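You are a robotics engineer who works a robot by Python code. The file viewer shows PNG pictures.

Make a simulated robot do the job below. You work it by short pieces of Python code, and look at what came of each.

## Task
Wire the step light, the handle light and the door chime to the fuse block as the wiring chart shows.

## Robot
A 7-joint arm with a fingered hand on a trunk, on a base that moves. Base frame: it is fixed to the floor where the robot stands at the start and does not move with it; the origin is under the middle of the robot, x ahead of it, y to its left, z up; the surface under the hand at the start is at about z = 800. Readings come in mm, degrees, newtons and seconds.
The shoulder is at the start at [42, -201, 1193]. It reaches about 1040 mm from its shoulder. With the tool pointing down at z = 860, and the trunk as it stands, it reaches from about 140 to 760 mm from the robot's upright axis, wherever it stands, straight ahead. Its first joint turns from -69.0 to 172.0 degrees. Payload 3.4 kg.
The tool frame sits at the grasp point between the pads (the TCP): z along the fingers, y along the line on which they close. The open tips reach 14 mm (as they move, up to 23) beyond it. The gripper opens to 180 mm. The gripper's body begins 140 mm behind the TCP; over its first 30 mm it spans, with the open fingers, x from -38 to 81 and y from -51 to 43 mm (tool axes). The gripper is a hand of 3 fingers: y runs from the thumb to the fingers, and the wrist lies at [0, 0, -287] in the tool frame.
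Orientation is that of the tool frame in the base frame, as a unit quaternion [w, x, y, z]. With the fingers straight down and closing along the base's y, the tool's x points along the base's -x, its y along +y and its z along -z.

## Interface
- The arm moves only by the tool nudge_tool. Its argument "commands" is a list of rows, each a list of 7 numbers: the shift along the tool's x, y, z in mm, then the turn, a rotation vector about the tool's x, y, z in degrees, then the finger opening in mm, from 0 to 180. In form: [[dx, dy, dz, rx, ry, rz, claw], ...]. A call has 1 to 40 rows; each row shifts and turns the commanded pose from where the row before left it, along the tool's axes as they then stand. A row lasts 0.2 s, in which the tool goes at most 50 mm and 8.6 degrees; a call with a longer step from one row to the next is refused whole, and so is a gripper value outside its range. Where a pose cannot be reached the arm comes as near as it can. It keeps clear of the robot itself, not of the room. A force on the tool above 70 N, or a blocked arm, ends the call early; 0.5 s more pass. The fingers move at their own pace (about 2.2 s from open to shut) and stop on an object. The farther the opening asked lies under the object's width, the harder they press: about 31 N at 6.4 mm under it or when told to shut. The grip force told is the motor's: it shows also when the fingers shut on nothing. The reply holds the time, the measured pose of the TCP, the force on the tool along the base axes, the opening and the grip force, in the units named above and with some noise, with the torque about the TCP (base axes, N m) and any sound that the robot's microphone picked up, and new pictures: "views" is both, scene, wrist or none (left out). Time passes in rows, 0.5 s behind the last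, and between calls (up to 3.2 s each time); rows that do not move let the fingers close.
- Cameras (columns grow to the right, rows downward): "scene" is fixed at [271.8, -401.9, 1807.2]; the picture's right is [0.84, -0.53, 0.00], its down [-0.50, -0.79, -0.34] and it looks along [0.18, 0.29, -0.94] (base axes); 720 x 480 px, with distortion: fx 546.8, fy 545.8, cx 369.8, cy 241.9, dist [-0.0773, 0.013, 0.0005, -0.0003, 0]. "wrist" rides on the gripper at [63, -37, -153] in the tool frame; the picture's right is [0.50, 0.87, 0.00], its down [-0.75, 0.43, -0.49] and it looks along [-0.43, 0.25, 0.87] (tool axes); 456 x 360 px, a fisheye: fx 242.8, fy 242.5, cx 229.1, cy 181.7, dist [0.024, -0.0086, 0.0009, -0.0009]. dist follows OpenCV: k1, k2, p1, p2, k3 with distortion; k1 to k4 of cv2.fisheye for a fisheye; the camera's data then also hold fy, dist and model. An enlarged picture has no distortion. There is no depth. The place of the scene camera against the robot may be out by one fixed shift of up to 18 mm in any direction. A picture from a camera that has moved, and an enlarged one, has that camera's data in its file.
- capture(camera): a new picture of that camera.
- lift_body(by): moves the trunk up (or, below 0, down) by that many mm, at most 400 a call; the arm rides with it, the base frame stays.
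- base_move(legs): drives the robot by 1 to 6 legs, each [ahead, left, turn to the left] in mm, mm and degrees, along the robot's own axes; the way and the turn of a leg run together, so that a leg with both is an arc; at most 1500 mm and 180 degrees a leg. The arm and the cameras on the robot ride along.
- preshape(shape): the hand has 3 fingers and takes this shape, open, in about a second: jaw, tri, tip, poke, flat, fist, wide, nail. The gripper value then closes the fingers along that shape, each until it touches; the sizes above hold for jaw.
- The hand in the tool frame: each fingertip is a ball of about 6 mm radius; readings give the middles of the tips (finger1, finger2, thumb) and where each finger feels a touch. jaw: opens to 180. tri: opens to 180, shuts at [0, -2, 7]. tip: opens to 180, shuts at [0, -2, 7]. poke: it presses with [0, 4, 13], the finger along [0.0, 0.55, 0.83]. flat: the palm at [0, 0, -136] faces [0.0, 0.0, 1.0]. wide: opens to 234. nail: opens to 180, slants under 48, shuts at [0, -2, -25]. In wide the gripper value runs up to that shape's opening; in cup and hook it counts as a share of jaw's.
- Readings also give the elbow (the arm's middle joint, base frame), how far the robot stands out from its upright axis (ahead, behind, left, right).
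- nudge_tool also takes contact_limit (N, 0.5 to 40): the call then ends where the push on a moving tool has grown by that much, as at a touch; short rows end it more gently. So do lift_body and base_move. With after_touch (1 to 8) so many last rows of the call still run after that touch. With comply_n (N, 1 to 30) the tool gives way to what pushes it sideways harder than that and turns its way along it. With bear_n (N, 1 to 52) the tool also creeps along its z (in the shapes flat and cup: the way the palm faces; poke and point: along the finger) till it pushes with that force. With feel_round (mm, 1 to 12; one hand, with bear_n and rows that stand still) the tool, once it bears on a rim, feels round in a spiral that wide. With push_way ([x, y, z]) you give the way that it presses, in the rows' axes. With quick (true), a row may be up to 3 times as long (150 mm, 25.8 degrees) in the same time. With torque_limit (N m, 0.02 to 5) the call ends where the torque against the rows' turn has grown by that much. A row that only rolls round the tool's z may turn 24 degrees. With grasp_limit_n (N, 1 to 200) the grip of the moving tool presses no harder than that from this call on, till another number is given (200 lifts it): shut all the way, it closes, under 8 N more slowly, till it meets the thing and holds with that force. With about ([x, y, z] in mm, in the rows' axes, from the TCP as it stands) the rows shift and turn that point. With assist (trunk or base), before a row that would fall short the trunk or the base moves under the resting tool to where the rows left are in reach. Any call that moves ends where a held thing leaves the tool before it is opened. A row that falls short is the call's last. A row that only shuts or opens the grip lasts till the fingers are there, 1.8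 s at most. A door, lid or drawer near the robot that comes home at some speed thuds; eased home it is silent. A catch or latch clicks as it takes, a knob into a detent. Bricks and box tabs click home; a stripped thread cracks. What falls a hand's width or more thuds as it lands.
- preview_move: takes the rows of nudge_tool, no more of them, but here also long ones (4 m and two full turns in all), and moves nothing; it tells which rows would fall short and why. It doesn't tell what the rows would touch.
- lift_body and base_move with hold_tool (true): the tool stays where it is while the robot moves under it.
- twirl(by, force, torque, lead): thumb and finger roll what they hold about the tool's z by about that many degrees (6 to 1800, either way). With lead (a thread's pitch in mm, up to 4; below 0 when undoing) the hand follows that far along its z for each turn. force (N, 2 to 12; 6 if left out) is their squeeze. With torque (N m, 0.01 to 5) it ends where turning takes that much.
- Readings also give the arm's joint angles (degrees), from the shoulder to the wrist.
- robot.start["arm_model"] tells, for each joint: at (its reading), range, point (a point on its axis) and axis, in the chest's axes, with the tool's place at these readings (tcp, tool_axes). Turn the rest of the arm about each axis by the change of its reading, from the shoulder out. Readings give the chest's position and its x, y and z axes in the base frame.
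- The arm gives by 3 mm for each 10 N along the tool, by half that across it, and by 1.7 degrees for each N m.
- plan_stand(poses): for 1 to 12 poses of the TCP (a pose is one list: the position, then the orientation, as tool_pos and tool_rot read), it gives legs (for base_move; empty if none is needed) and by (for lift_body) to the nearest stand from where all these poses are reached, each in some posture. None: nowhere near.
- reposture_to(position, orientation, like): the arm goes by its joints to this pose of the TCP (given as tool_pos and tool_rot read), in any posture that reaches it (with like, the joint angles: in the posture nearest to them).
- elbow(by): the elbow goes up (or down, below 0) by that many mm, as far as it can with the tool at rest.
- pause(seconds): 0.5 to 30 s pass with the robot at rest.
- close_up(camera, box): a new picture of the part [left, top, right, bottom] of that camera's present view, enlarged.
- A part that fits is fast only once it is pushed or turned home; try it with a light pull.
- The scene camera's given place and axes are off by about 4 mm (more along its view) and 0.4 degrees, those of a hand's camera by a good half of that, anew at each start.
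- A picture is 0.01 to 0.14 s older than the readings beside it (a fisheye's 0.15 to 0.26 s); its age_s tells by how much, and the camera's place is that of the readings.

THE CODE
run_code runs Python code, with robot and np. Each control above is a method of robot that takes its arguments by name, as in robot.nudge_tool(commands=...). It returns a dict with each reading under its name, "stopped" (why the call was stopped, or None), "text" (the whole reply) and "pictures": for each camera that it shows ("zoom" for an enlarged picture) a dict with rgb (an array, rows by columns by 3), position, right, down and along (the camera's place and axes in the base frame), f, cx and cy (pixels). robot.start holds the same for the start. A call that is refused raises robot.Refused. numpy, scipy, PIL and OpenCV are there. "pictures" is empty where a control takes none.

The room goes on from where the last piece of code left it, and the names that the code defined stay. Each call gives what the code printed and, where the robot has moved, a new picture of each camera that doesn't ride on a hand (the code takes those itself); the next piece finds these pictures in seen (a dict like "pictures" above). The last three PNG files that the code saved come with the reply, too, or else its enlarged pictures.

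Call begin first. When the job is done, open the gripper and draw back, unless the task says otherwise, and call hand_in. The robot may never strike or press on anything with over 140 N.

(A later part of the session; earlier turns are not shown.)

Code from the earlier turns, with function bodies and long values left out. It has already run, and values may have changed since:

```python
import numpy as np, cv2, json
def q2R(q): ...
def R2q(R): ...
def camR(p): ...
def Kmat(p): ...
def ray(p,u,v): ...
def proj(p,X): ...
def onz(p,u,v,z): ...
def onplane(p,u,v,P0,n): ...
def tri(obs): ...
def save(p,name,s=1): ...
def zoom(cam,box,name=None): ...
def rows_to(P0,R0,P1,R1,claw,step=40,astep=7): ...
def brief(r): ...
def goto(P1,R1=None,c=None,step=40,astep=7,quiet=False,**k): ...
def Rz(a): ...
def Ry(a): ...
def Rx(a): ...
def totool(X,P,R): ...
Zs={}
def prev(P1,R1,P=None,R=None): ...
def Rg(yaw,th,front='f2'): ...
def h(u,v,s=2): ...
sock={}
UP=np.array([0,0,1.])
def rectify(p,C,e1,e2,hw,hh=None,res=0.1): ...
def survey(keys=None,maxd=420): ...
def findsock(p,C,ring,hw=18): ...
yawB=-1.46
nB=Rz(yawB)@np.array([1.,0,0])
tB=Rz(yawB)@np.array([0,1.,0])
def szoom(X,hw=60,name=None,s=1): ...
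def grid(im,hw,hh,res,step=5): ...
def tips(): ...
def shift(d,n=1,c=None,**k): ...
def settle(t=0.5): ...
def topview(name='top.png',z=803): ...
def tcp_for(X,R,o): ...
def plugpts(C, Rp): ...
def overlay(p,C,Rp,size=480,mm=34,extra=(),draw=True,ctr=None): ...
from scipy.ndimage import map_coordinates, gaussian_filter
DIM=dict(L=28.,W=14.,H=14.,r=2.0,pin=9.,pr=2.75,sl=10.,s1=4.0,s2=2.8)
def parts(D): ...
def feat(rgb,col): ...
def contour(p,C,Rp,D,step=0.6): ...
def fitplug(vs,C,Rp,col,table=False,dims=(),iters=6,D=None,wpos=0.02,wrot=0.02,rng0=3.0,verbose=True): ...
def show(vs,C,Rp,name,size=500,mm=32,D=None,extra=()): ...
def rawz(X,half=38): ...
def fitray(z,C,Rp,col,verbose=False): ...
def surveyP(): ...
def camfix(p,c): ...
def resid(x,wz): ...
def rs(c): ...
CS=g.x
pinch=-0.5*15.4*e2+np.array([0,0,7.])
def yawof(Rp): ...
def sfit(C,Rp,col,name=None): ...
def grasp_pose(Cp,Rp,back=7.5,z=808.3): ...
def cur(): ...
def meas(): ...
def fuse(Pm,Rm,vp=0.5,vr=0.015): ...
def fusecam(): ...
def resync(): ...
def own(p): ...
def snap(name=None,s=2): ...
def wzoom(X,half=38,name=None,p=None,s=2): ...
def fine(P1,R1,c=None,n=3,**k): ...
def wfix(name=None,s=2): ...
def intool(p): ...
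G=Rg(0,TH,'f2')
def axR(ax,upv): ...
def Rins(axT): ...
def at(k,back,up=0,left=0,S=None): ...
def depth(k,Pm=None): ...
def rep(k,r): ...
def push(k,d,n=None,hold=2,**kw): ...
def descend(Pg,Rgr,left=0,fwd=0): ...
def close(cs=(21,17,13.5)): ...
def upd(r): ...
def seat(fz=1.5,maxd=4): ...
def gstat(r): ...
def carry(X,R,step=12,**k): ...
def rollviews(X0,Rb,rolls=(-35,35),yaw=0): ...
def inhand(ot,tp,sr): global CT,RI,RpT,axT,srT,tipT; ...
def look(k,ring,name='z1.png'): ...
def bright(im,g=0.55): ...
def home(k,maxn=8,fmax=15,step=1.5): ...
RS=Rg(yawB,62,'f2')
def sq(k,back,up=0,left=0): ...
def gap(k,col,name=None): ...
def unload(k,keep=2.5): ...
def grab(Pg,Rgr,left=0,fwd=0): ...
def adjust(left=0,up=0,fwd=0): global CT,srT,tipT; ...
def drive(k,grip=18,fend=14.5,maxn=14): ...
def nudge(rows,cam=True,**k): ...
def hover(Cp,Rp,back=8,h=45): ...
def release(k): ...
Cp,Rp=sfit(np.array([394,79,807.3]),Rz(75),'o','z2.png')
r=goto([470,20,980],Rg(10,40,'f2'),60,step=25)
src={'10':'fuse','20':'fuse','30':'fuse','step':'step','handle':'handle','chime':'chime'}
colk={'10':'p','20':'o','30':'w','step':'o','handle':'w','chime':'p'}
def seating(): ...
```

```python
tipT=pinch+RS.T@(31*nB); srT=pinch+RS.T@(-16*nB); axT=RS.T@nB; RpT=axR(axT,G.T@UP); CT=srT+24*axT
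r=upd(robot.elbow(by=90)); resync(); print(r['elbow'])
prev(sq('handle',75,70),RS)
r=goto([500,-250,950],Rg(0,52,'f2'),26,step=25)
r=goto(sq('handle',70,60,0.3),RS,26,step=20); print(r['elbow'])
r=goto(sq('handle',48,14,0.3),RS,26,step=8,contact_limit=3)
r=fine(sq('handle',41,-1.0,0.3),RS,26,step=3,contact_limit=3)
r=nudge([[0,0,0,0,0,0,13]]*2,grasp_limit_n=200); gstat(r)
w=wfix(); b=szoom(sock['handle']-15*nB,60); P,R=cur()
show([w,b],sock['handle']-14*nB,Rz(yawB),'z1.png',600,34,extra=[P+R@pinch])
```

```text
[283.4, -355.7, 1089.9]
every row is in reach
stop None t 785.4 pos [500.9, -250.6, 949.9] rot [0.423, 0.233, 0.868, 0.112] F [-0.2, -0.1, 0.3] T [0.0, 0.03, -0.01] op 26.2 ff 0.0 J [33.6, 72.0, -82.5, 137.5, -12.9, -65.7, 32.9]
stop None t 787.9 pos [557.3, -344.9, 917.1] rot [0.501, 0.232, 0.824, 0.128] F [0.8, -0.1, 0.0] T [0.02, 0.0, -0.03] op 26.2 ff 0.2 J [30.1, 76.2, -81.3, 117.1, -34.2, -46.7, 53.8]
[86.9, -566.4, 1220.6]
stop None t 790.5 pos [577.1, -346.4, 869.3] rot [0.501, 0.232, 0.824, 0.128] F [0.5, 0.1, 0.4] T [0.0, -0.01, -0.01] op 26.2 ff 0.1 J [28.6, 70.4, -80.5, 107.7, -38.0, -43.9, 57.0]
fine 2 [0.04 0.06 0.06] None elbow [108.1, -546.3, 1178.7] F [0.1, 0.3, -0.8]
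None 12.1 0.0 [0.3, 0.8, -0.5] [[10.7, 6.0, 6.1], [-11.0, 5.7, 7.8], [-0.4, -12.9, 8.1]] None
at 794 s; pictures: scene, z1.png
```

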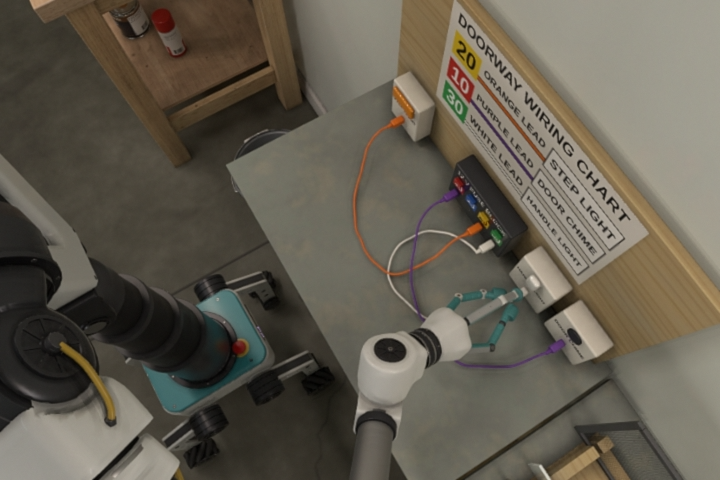

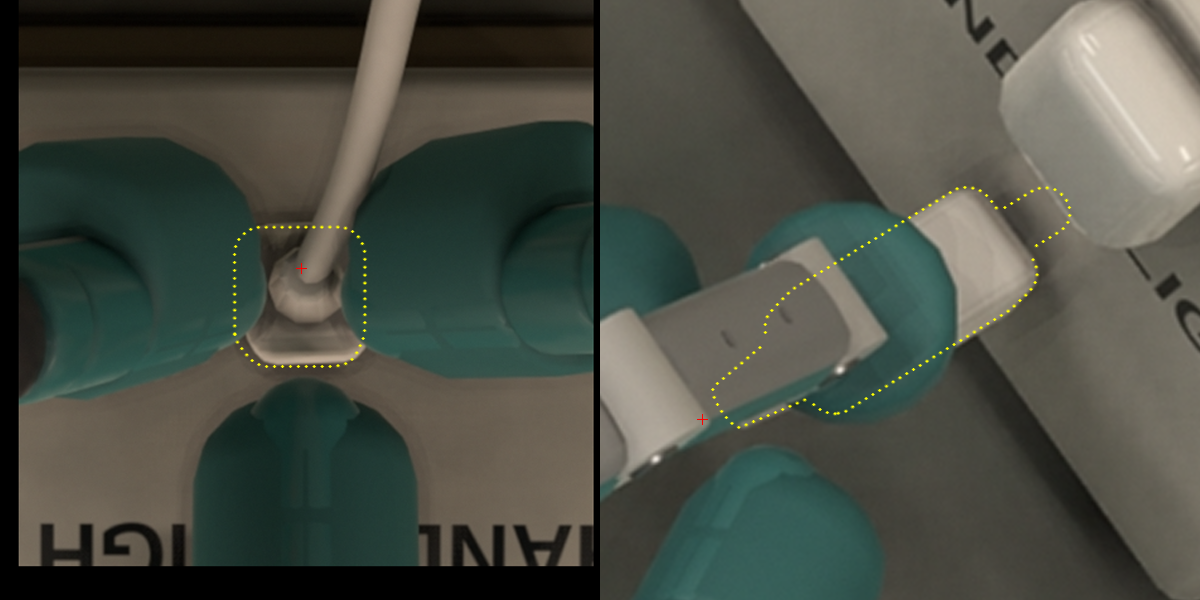

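```python
r=push('handle',6,hold=3,contact_limit=4)
for i in range(10):
    r=push('handle',1.5,hold=3); print('   ',r['opening'],r.get('touch'))
    F=r['mean force']
    if -F[0]>13.5 or abs(F[1])>4 or abs(F[2])>6 or depth('handle',meas())[0]>8: break
w=wfix(); b=szoom(sock['handle']-15*nB,60); P,R=cur()
show([w,b],sock['handle']-14*nB,Rz(yawB),'z1.png',600,34)
```

```text
in,left,up est [-4.22  0.27 -0.88] meas [-4.75  0.06 -1.05] F [0.08, 0.02, -0.03] T [0.01, -0.01, -0.02] ff 0.0 | None | []
in,left,up est [-2.55  0.19 -0.88] meas [-2.06  0.32 -0.65] F [0.08, 0.15, -0.05] T [0.03, 0.02, -0.02] ff 0.1 | None | []
    12.1 None
in,left,up est [-1.06  0.16 -0.85] meas [-1.14 -0.35 -0.95] F [-0.65, -0.05, -0.18] T [0.0, 0.0, 0.02] ff 0.1 | None | []
    14.1 None
in,left,up est [ 0.21  0.17 -0.77] meas [-0.74 -0.14 -0.65] F [-0.58, -0.24, -0.06] T [0.0, 0.02, -0.02] ff 0.0 | None | []
    14.1 [None, None, [0.2, -8.6, 11.0]]
in,left,up est [ 1.67  0.17 -0.8 ] meas [ 1.34  0.71 -0.85] F [-2.07, 0.08, -0.08] T [0.05, 0.01, 0.04] ff 0.0 | None | []
    12.7 [[8.0, 4.1, 8.6], None, [2.1, -8.9, 9.0]]
in,left,up est [ 3.17  0.17 -0.8 ] meas [1.45 0.11 0.45] F [-2.34, 0.76, -0.7] T [0.0, 0.03, -0.05] ff 0.1 | None | []
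    12.6 [[8.9, 3.9, 8.9], None, [2.9, -9.5, 8.9]]
in,left,up est [ 4.67  0.17 -0.8 ] meas [ 5.25 -0.28  0.29] F [-3.67, 0.47, -0.23] T [0.01, 0.01, 0.02] ff 0.1 | None | []
    12.5 [[9.2, 3.4, 6.0], None, [2.0, -9.0, 7.4]]
in,left,up est [ 6.17  0.17 -0.8 ] meas [ 3.43  0.48 -0.41] F [-3.7, -0.25, 0.37] T [-0.04, 0.0, 0.03] ff 0.0 | None | []
    13.0 [[8.6, 2.4, 7.0], None, [1.9, -9.3, 6.2]]
in,left,up est [ 7.67  0.17 -0.8 ] meas [ 5.56  0.06 -0.45] F [-3.81, 0.38, 0.04] T [0.05, 0.02, -0.04] ff 0.1 | None | []
    11.9 [[9.2, 2.7, 7.7], None, [1.6, -9.5, 9.2]]
in,left,up est [ 9.17  0.17 -0.8 ] meas [5.66 0.07 1.05] F [-4.39, 0.19, -0.55] T [0.01, 0.1, 0.02] ff 0.1 | None | []
    13.2 [[9.0, 2.6, 7.3], None, [1.8, -9.4, 6.9]]
in,left,up est [10.67  0.17 -0.8 ] meas [ 7.76 -0.66  0.29] F [-4.64, 0.4, -0.09] T [-0.01, 0.03, 0.0] ff 0.1 | None | []
    13.5 [[9.1, 2.4, 7.2], None, [1.8, -8.5, 6.5]]
at 812 s; pictures: scene, z1.png
```

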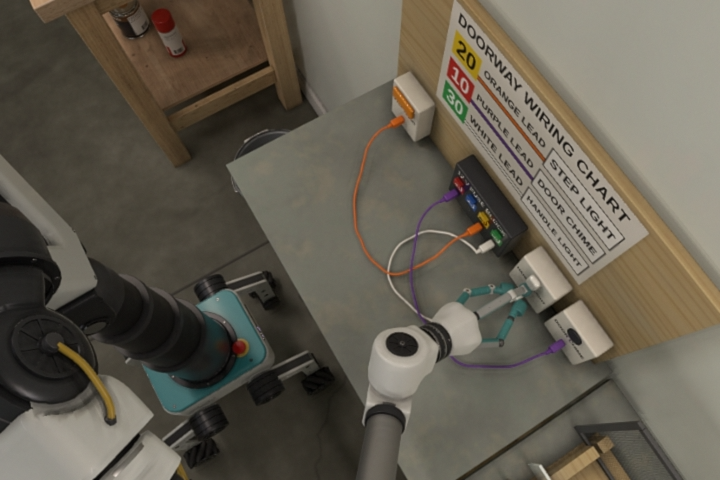

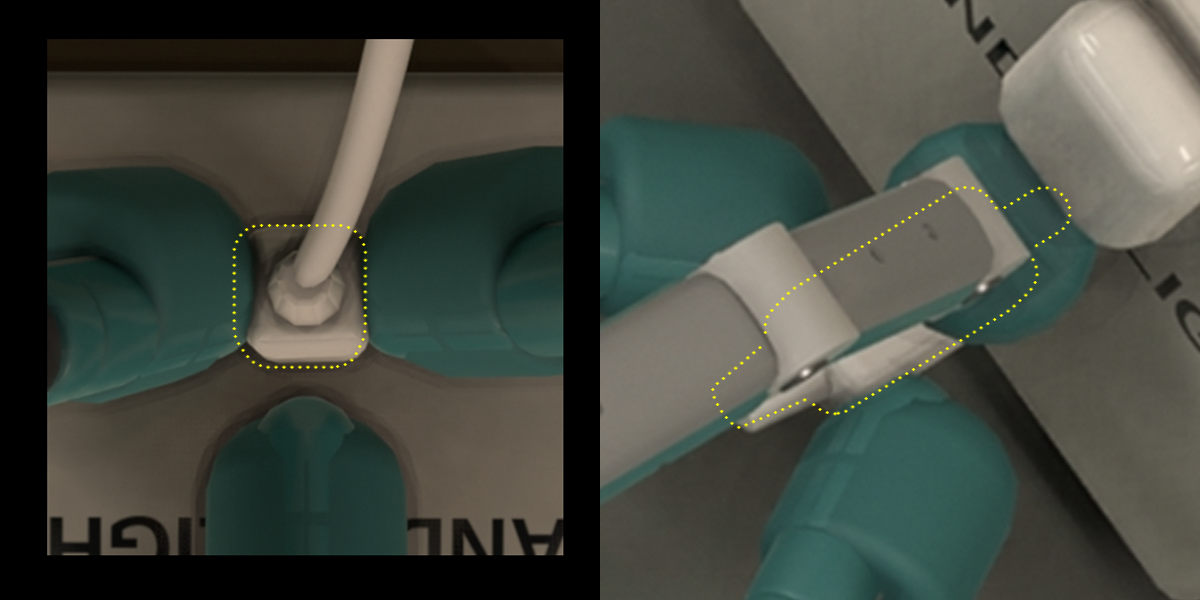

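```python
r=nudge([[0,0,0,0,0,0,0]]*4,grasp_limit_n=18); gstat(r); rep('handle',r)
bs=[szoom(sock['handle']-15*nB,60)]
for i in range(10):
    F=np.array(r['mean force']); P,R=cur()
    d=1.5*nB+np.array([0,np.clip(F[1]*0.15,-.3,.3),np.clip((F[2]+0.25*F[0])*0.15,-.3,.4)])
    r=nudge([[*(R.T@d/3),0,0,0,0]]*3+[[0,0,0,0,0,0,0]]*3,cam=False); rep('handle',r)
    F=np.array(r['mean force']); bs.append(szoom(sock['handle']-15*nB,60))
    if r['stopped'] or -F[0]>14.5 or abs(F[1])>4 or abs(F[2])>8: break
gstat(r)
show([bs[0],bs[len(bs)//2],bs[-1]],sock['handle']-14*nB,Rz(yawB),'z1.png',500,30)
```

```text
None 10.4 12.4 [0.8, -1.6, -0.2] [[10.8, 8.0, 6.5], [-3.3, 2.0, 5.7], [0.0, -11.7, 6.3]] [[8.2, 5.1, 6.5], [-0.2, 0.2, 8.4], [1.5, -7.7, 5.8]]
in,left,up est [10.67  0.17 -0.8 ] meas [ 9.8  -0.7   1.03] F [-0.72, -0.37, 0.15] T [-0.04, -0.06, 0.0] ff 12.4 | None | []
in,left,up est [12.17  0.11 -0.8 ] meas [ 9.95 -0.35  0.79] F [-0.49, -0.96, 3.44] T [-0.04, -0.11, -0.02] ff 17.8 | None | []
in,left,up est [13.67 -0.03 -0.4 ] meas [10.25 -0.19  1.11] F [-1.88, -0.8, 3.11] T [-0.04, -0.08, -0.07] ff 18.0 | None | []
in,left,up est [15.17 -0.15 -0.01] meas [10.86 -0.04  0.35] F [-5.29, -1.45, 5.15] T [0.02, -0.06, -0.06] ff 18.5 | None | []
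in,left,up est [16.68 -0.37  0.39] meas [11.15 -0.27  0.51] F [-6.34, -1.56, 4.56] T [0.01, -0.01, -0.05] ff 18.0 | None | []
in,left,up est [18.19 -0.6   0.79] meas [12.81 -0.39  2.14] F [-8.83, -0.96, 4.83] T [-0.04, -0.01, -0.03] ff 17.6 | None | []
in,left,up est [19.69 -0.75  1.18] meas [13.04 -1.78  1.14] F [-10.24, -0.8, 4.63] T [0.01, -0.04, 0.0] ff 18.6 | None | []
in,left,up est [21.19 -0.87  1.5 ] meas [13.33 -1.47  1.14] F [-12.14, -1.28, 4.56] T [-0.03, 0.03, -0.03] ff 18.5 | None | []
in,left,up est [22.7  -1.06  1.72] meas [13.76  0.47  2.15] F [-14.11, 0.44, 4.26] T [-0.01, 0.02, 0.0] ff 18.0 | None | []
in,left,up est [24.2  -0.99  1.83] meas [13.96  0.62  2.17] F [-16.59, 0.12, 4.61] T [-0.01, 0.05, -0.06] ff 18.1 | None | []
None 13.7 18.1 [-16.5, -0.1, 5.3] [[11.0, 5.9, 5.0], [-1.4, 0.1, 4.9], [0.3, -11.8, 6.3]] [[9.3, 2.8, 4.8], [-0.7, -2.6, 10.0], [2.2, -8.9, 6.1]]
at 826 s; pictures: scene, z1.png
```

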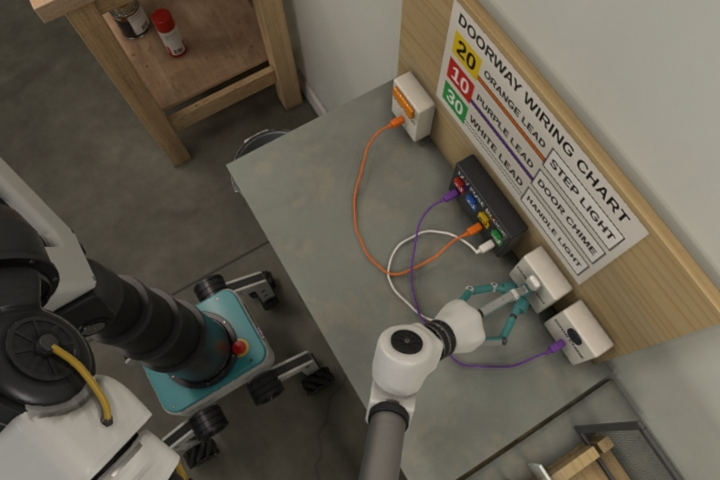

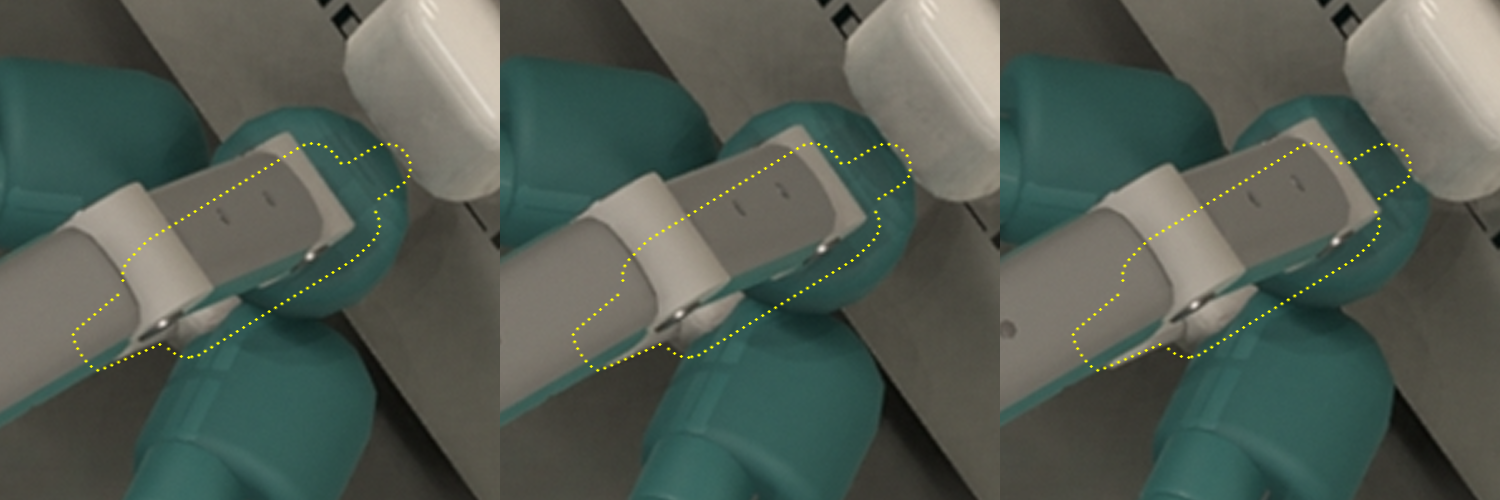

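```python
r=unload('handle',keep=1.5)
P,R=cur(); bk=R.T@(-nB); u=R.T@UP
r=nudge([[0,0,0,0,0,0,20.5]]); gstat(r)
r=nudge([[*(bk*4),0,0,0,20.5],[*(bk*4),0,0,0,20.5],[*(bk*4+u*1),0,0,0,25],[*(bk*4+u*2),0,0,0,25]]); gstat(r)
r=shift(-10*nB+8*UP,4,contact_limit=3); gstat(r)
r=shift(-10*nB+20*UP,5,contact_limit=3); gstat(r)
r=shift(-45*nB+45*UP,4); gstat(r)
seating()
```

```text
in,left,up est [20.7  -1.05  2.53] meas [13.46  0.51  2.07] F [-11.0, 0.44, 2.58] T [0.03, 0.01, 0.0] ff 18.0 | None | []
in,left,up est [17.2  -1.03  2.91] meas [11.77  0.6   3.11] F [-4.83, 0.07, 0.64] T [0.02, -0.03, -0.08] ff 18.0 | None | []
in,left,up est [15.86 -1.05  3.01] meas [11.58  0.39  3.11] F [-2.92, 1.08, -0.2] T [-0.01, -0.03, -0.02] ff 18.0 | None | []
in,left,up est [15.29 -0.79  2.98] meas [13.02 -0.98  1.44] F [-1.85, 1.34, -1.66] T [0.04, -0.01, -0.01] ff 18.1 | None | []
None 19.6 0.1 [0.4, -0.3, 0.4] [[15.0, 7.1, 6.3], [-4.8, 1.3, 5.7], [0.4, -16.0, 5.4]] None
None 25.6 0.0 [-0.9, 0.1, -0.1] [[17.3, 9.3, 7.0], [-16.3, 9.3, 7.0], [-0.1, -19.3, 7.1]] None
None 25.5 0.0 [0.1, -0.2, -0.1] [[17.3, 9.3, 7.0], [-16.3, 9.3, 7.0], [-0.1, -19.3, 7.1]] None
None 25.5 0.0 [0.1, -0.4, -0.5] [[17.3, 9.3, 7.0], [-16.3, 9.3, 7.0], [-0.1, -19.3, 7.1]] None
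None 25.5 0.1 [-0.2, -0.2, 0.1] [[17.3, 9.3, 7.0], [-16.3, 9.3, 7.0], [-0.1, -19.3, 7.1]] None
step socket score 0.99 gap by front edge 0.0 by rear edge -0.6
10 socket score 0.9 gap by front edge -0.5 by rear edge -0.9
20 socket score 0.91 gap by front edge -0.6 by rear edge -0.2
30 socket score 0.91 gap by front edge -0.2 by rear edge -0.2
handle socket score 0.99 gap by front edge -0.3 by rear edge -0.6
chime socket score 0.99 gap by front edge 0.1 by rear edge -0.9
at 839 s; pictures: scene, z1.png
```

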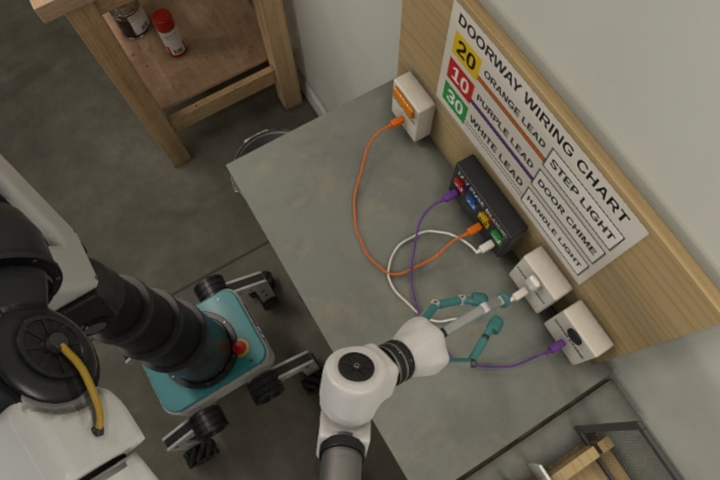

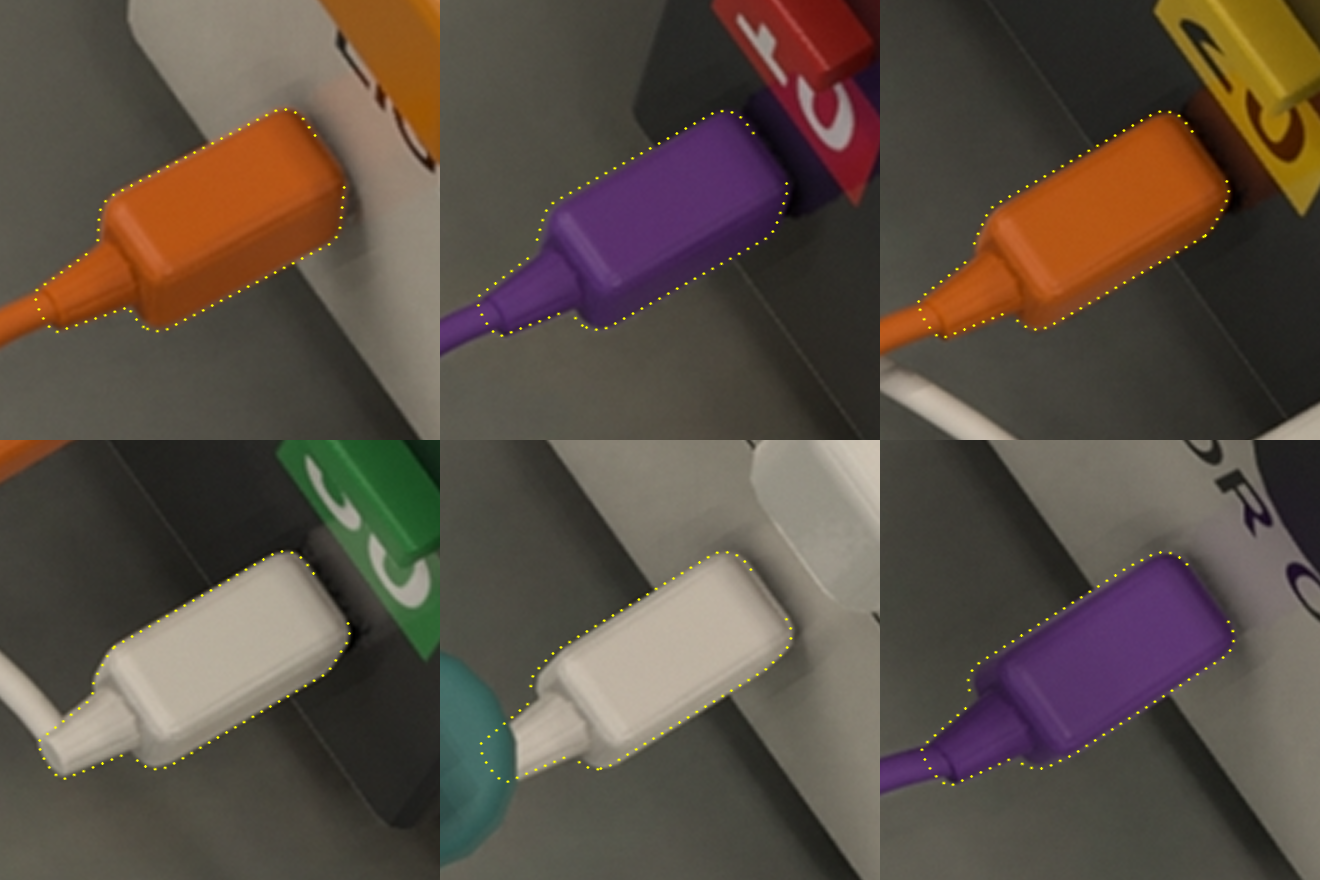

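```python
Rf=Rg(0,30,'f2'); prev([430,-150,1020],Rf)
r=goto([450,-280,1000],Rg(0,45,'f2'),26,step=25)
r=goto([430,-150,1020],Rf,26,step=25)
r=nudge([[0,0,0,0,0,0,180]]*3); r=settle(8); brief(r); print(r['elbow'])
W=snap(); save(np.ascontiguousarray(W['rgb'][::-1,::-1]),'w.png',2)
seating()
zc=camfix(zoom('scene',[425,0,665,300]),CS)
ch=rectify(zc,[682,-165,1045],-tB,UP,260,135,0.5)
save(ch,'z2.png')
```

```text
would fall short: row 2, 3 (row 2: joint 4 at its end (1 is at the shoulder); short by 47.0 mm and 6.0 degrees; another posture of the arm reaches the last pose; with assist the robot looks for a place from which the rows are in reach)
stop None t 840.6 pos [469.1, -295.5, 983.0] rot [0.404, 0.237, 0.877, 0.105] F [0.5, -0.5, -0.4] T [0.01, 0.0, 0.0] op 25.6 ff 0.0 J [31.9, 84.7, -79.0, 144.4, -8.1, -60.4, 32.9]
stop None t 840.9 pos [469.1, -295.3, 983.2] rot [0.404, 0.237, 0.877, 0.105] F [1.0, -0.1, 1.1] T [0.01, 0.03, 0.01] op 25.6 ff 0.1 J [31.9, 84.7, -79.0, 144.4, -8.2, -60.4, 32.9]
stop None t 851.3 pos [469.2, -295.4, 983.0] rot [0.404, 0.237, 0.877, 0.105] F [0.2, -0.5, -1.5] T [0.01, -0.02, 0.04] op 179.8 ff 0.1 J [31.9, 84.6, -79.0, 144.4, -8.2, -60.4, 33.0]
[61.0, -579.5, 1273.8]
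step socket score 0.99 gap by front edge 0.0 by rear edge -0.6
10 socket score 0.9 gap by front edge -0.5 by rear edge -0.9
20 socket score 0.91 gap by front edge -0.6 by rear edge -0.2
30 socket score 0.91 gap by front edge -0.2 by rear edge -0.1
handle socket score 0.99 gap by front edge -0.2 by rear edge -0.6
chime socket score 0.99 gap by front edge 0.1 by rear edge -0.8
at 851 s; pictures: scene, w.png, z1.png, z2.png
```

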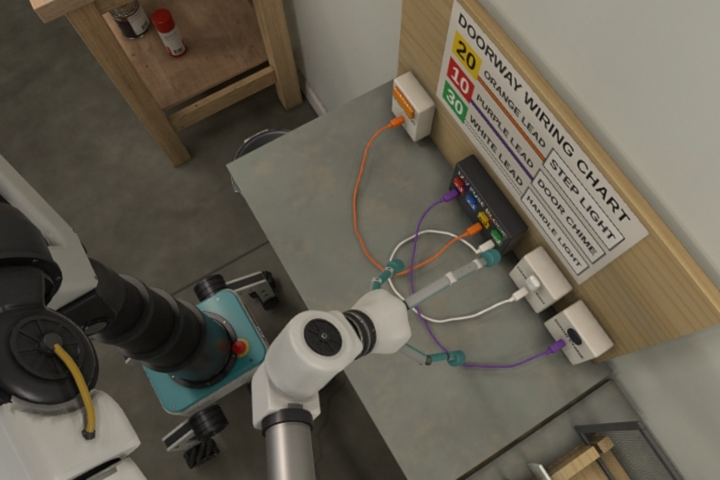

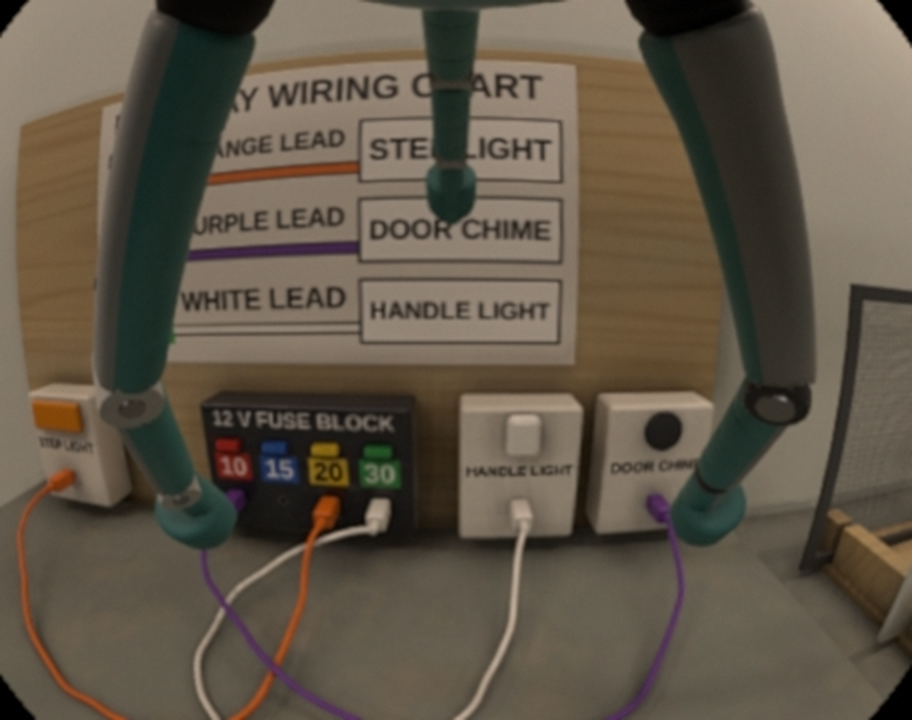

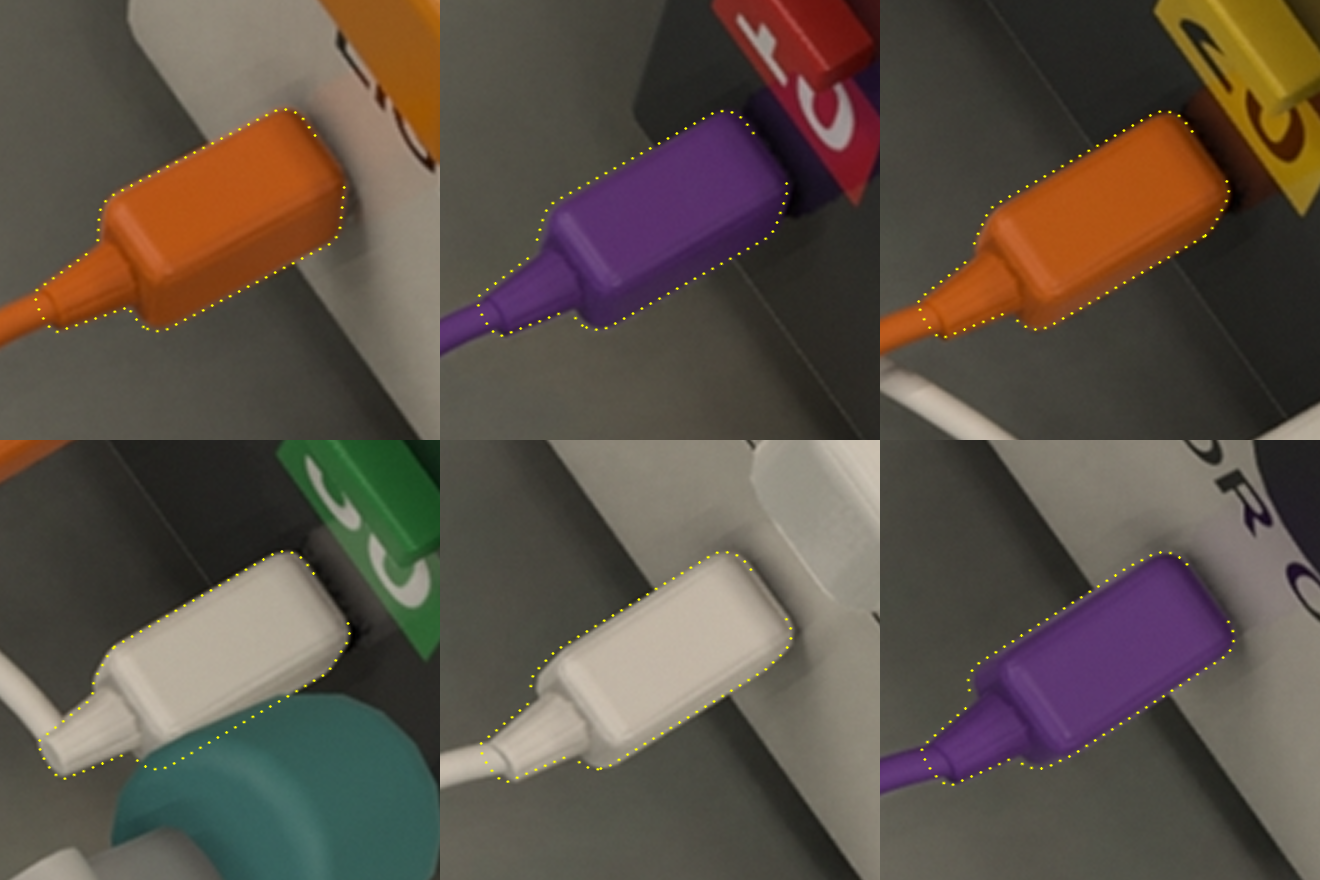

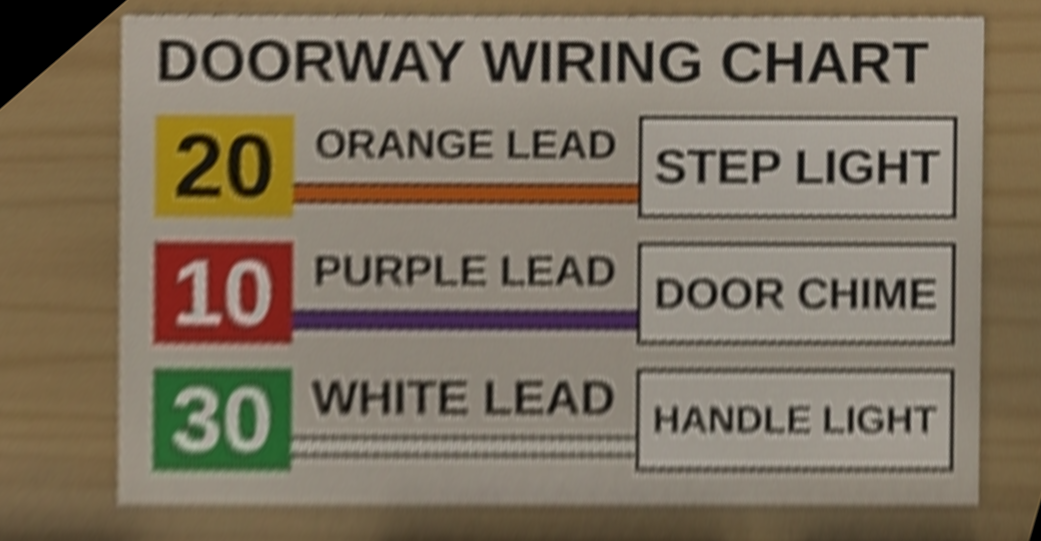

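Request:
hand_in()

```text
Handed in.
```

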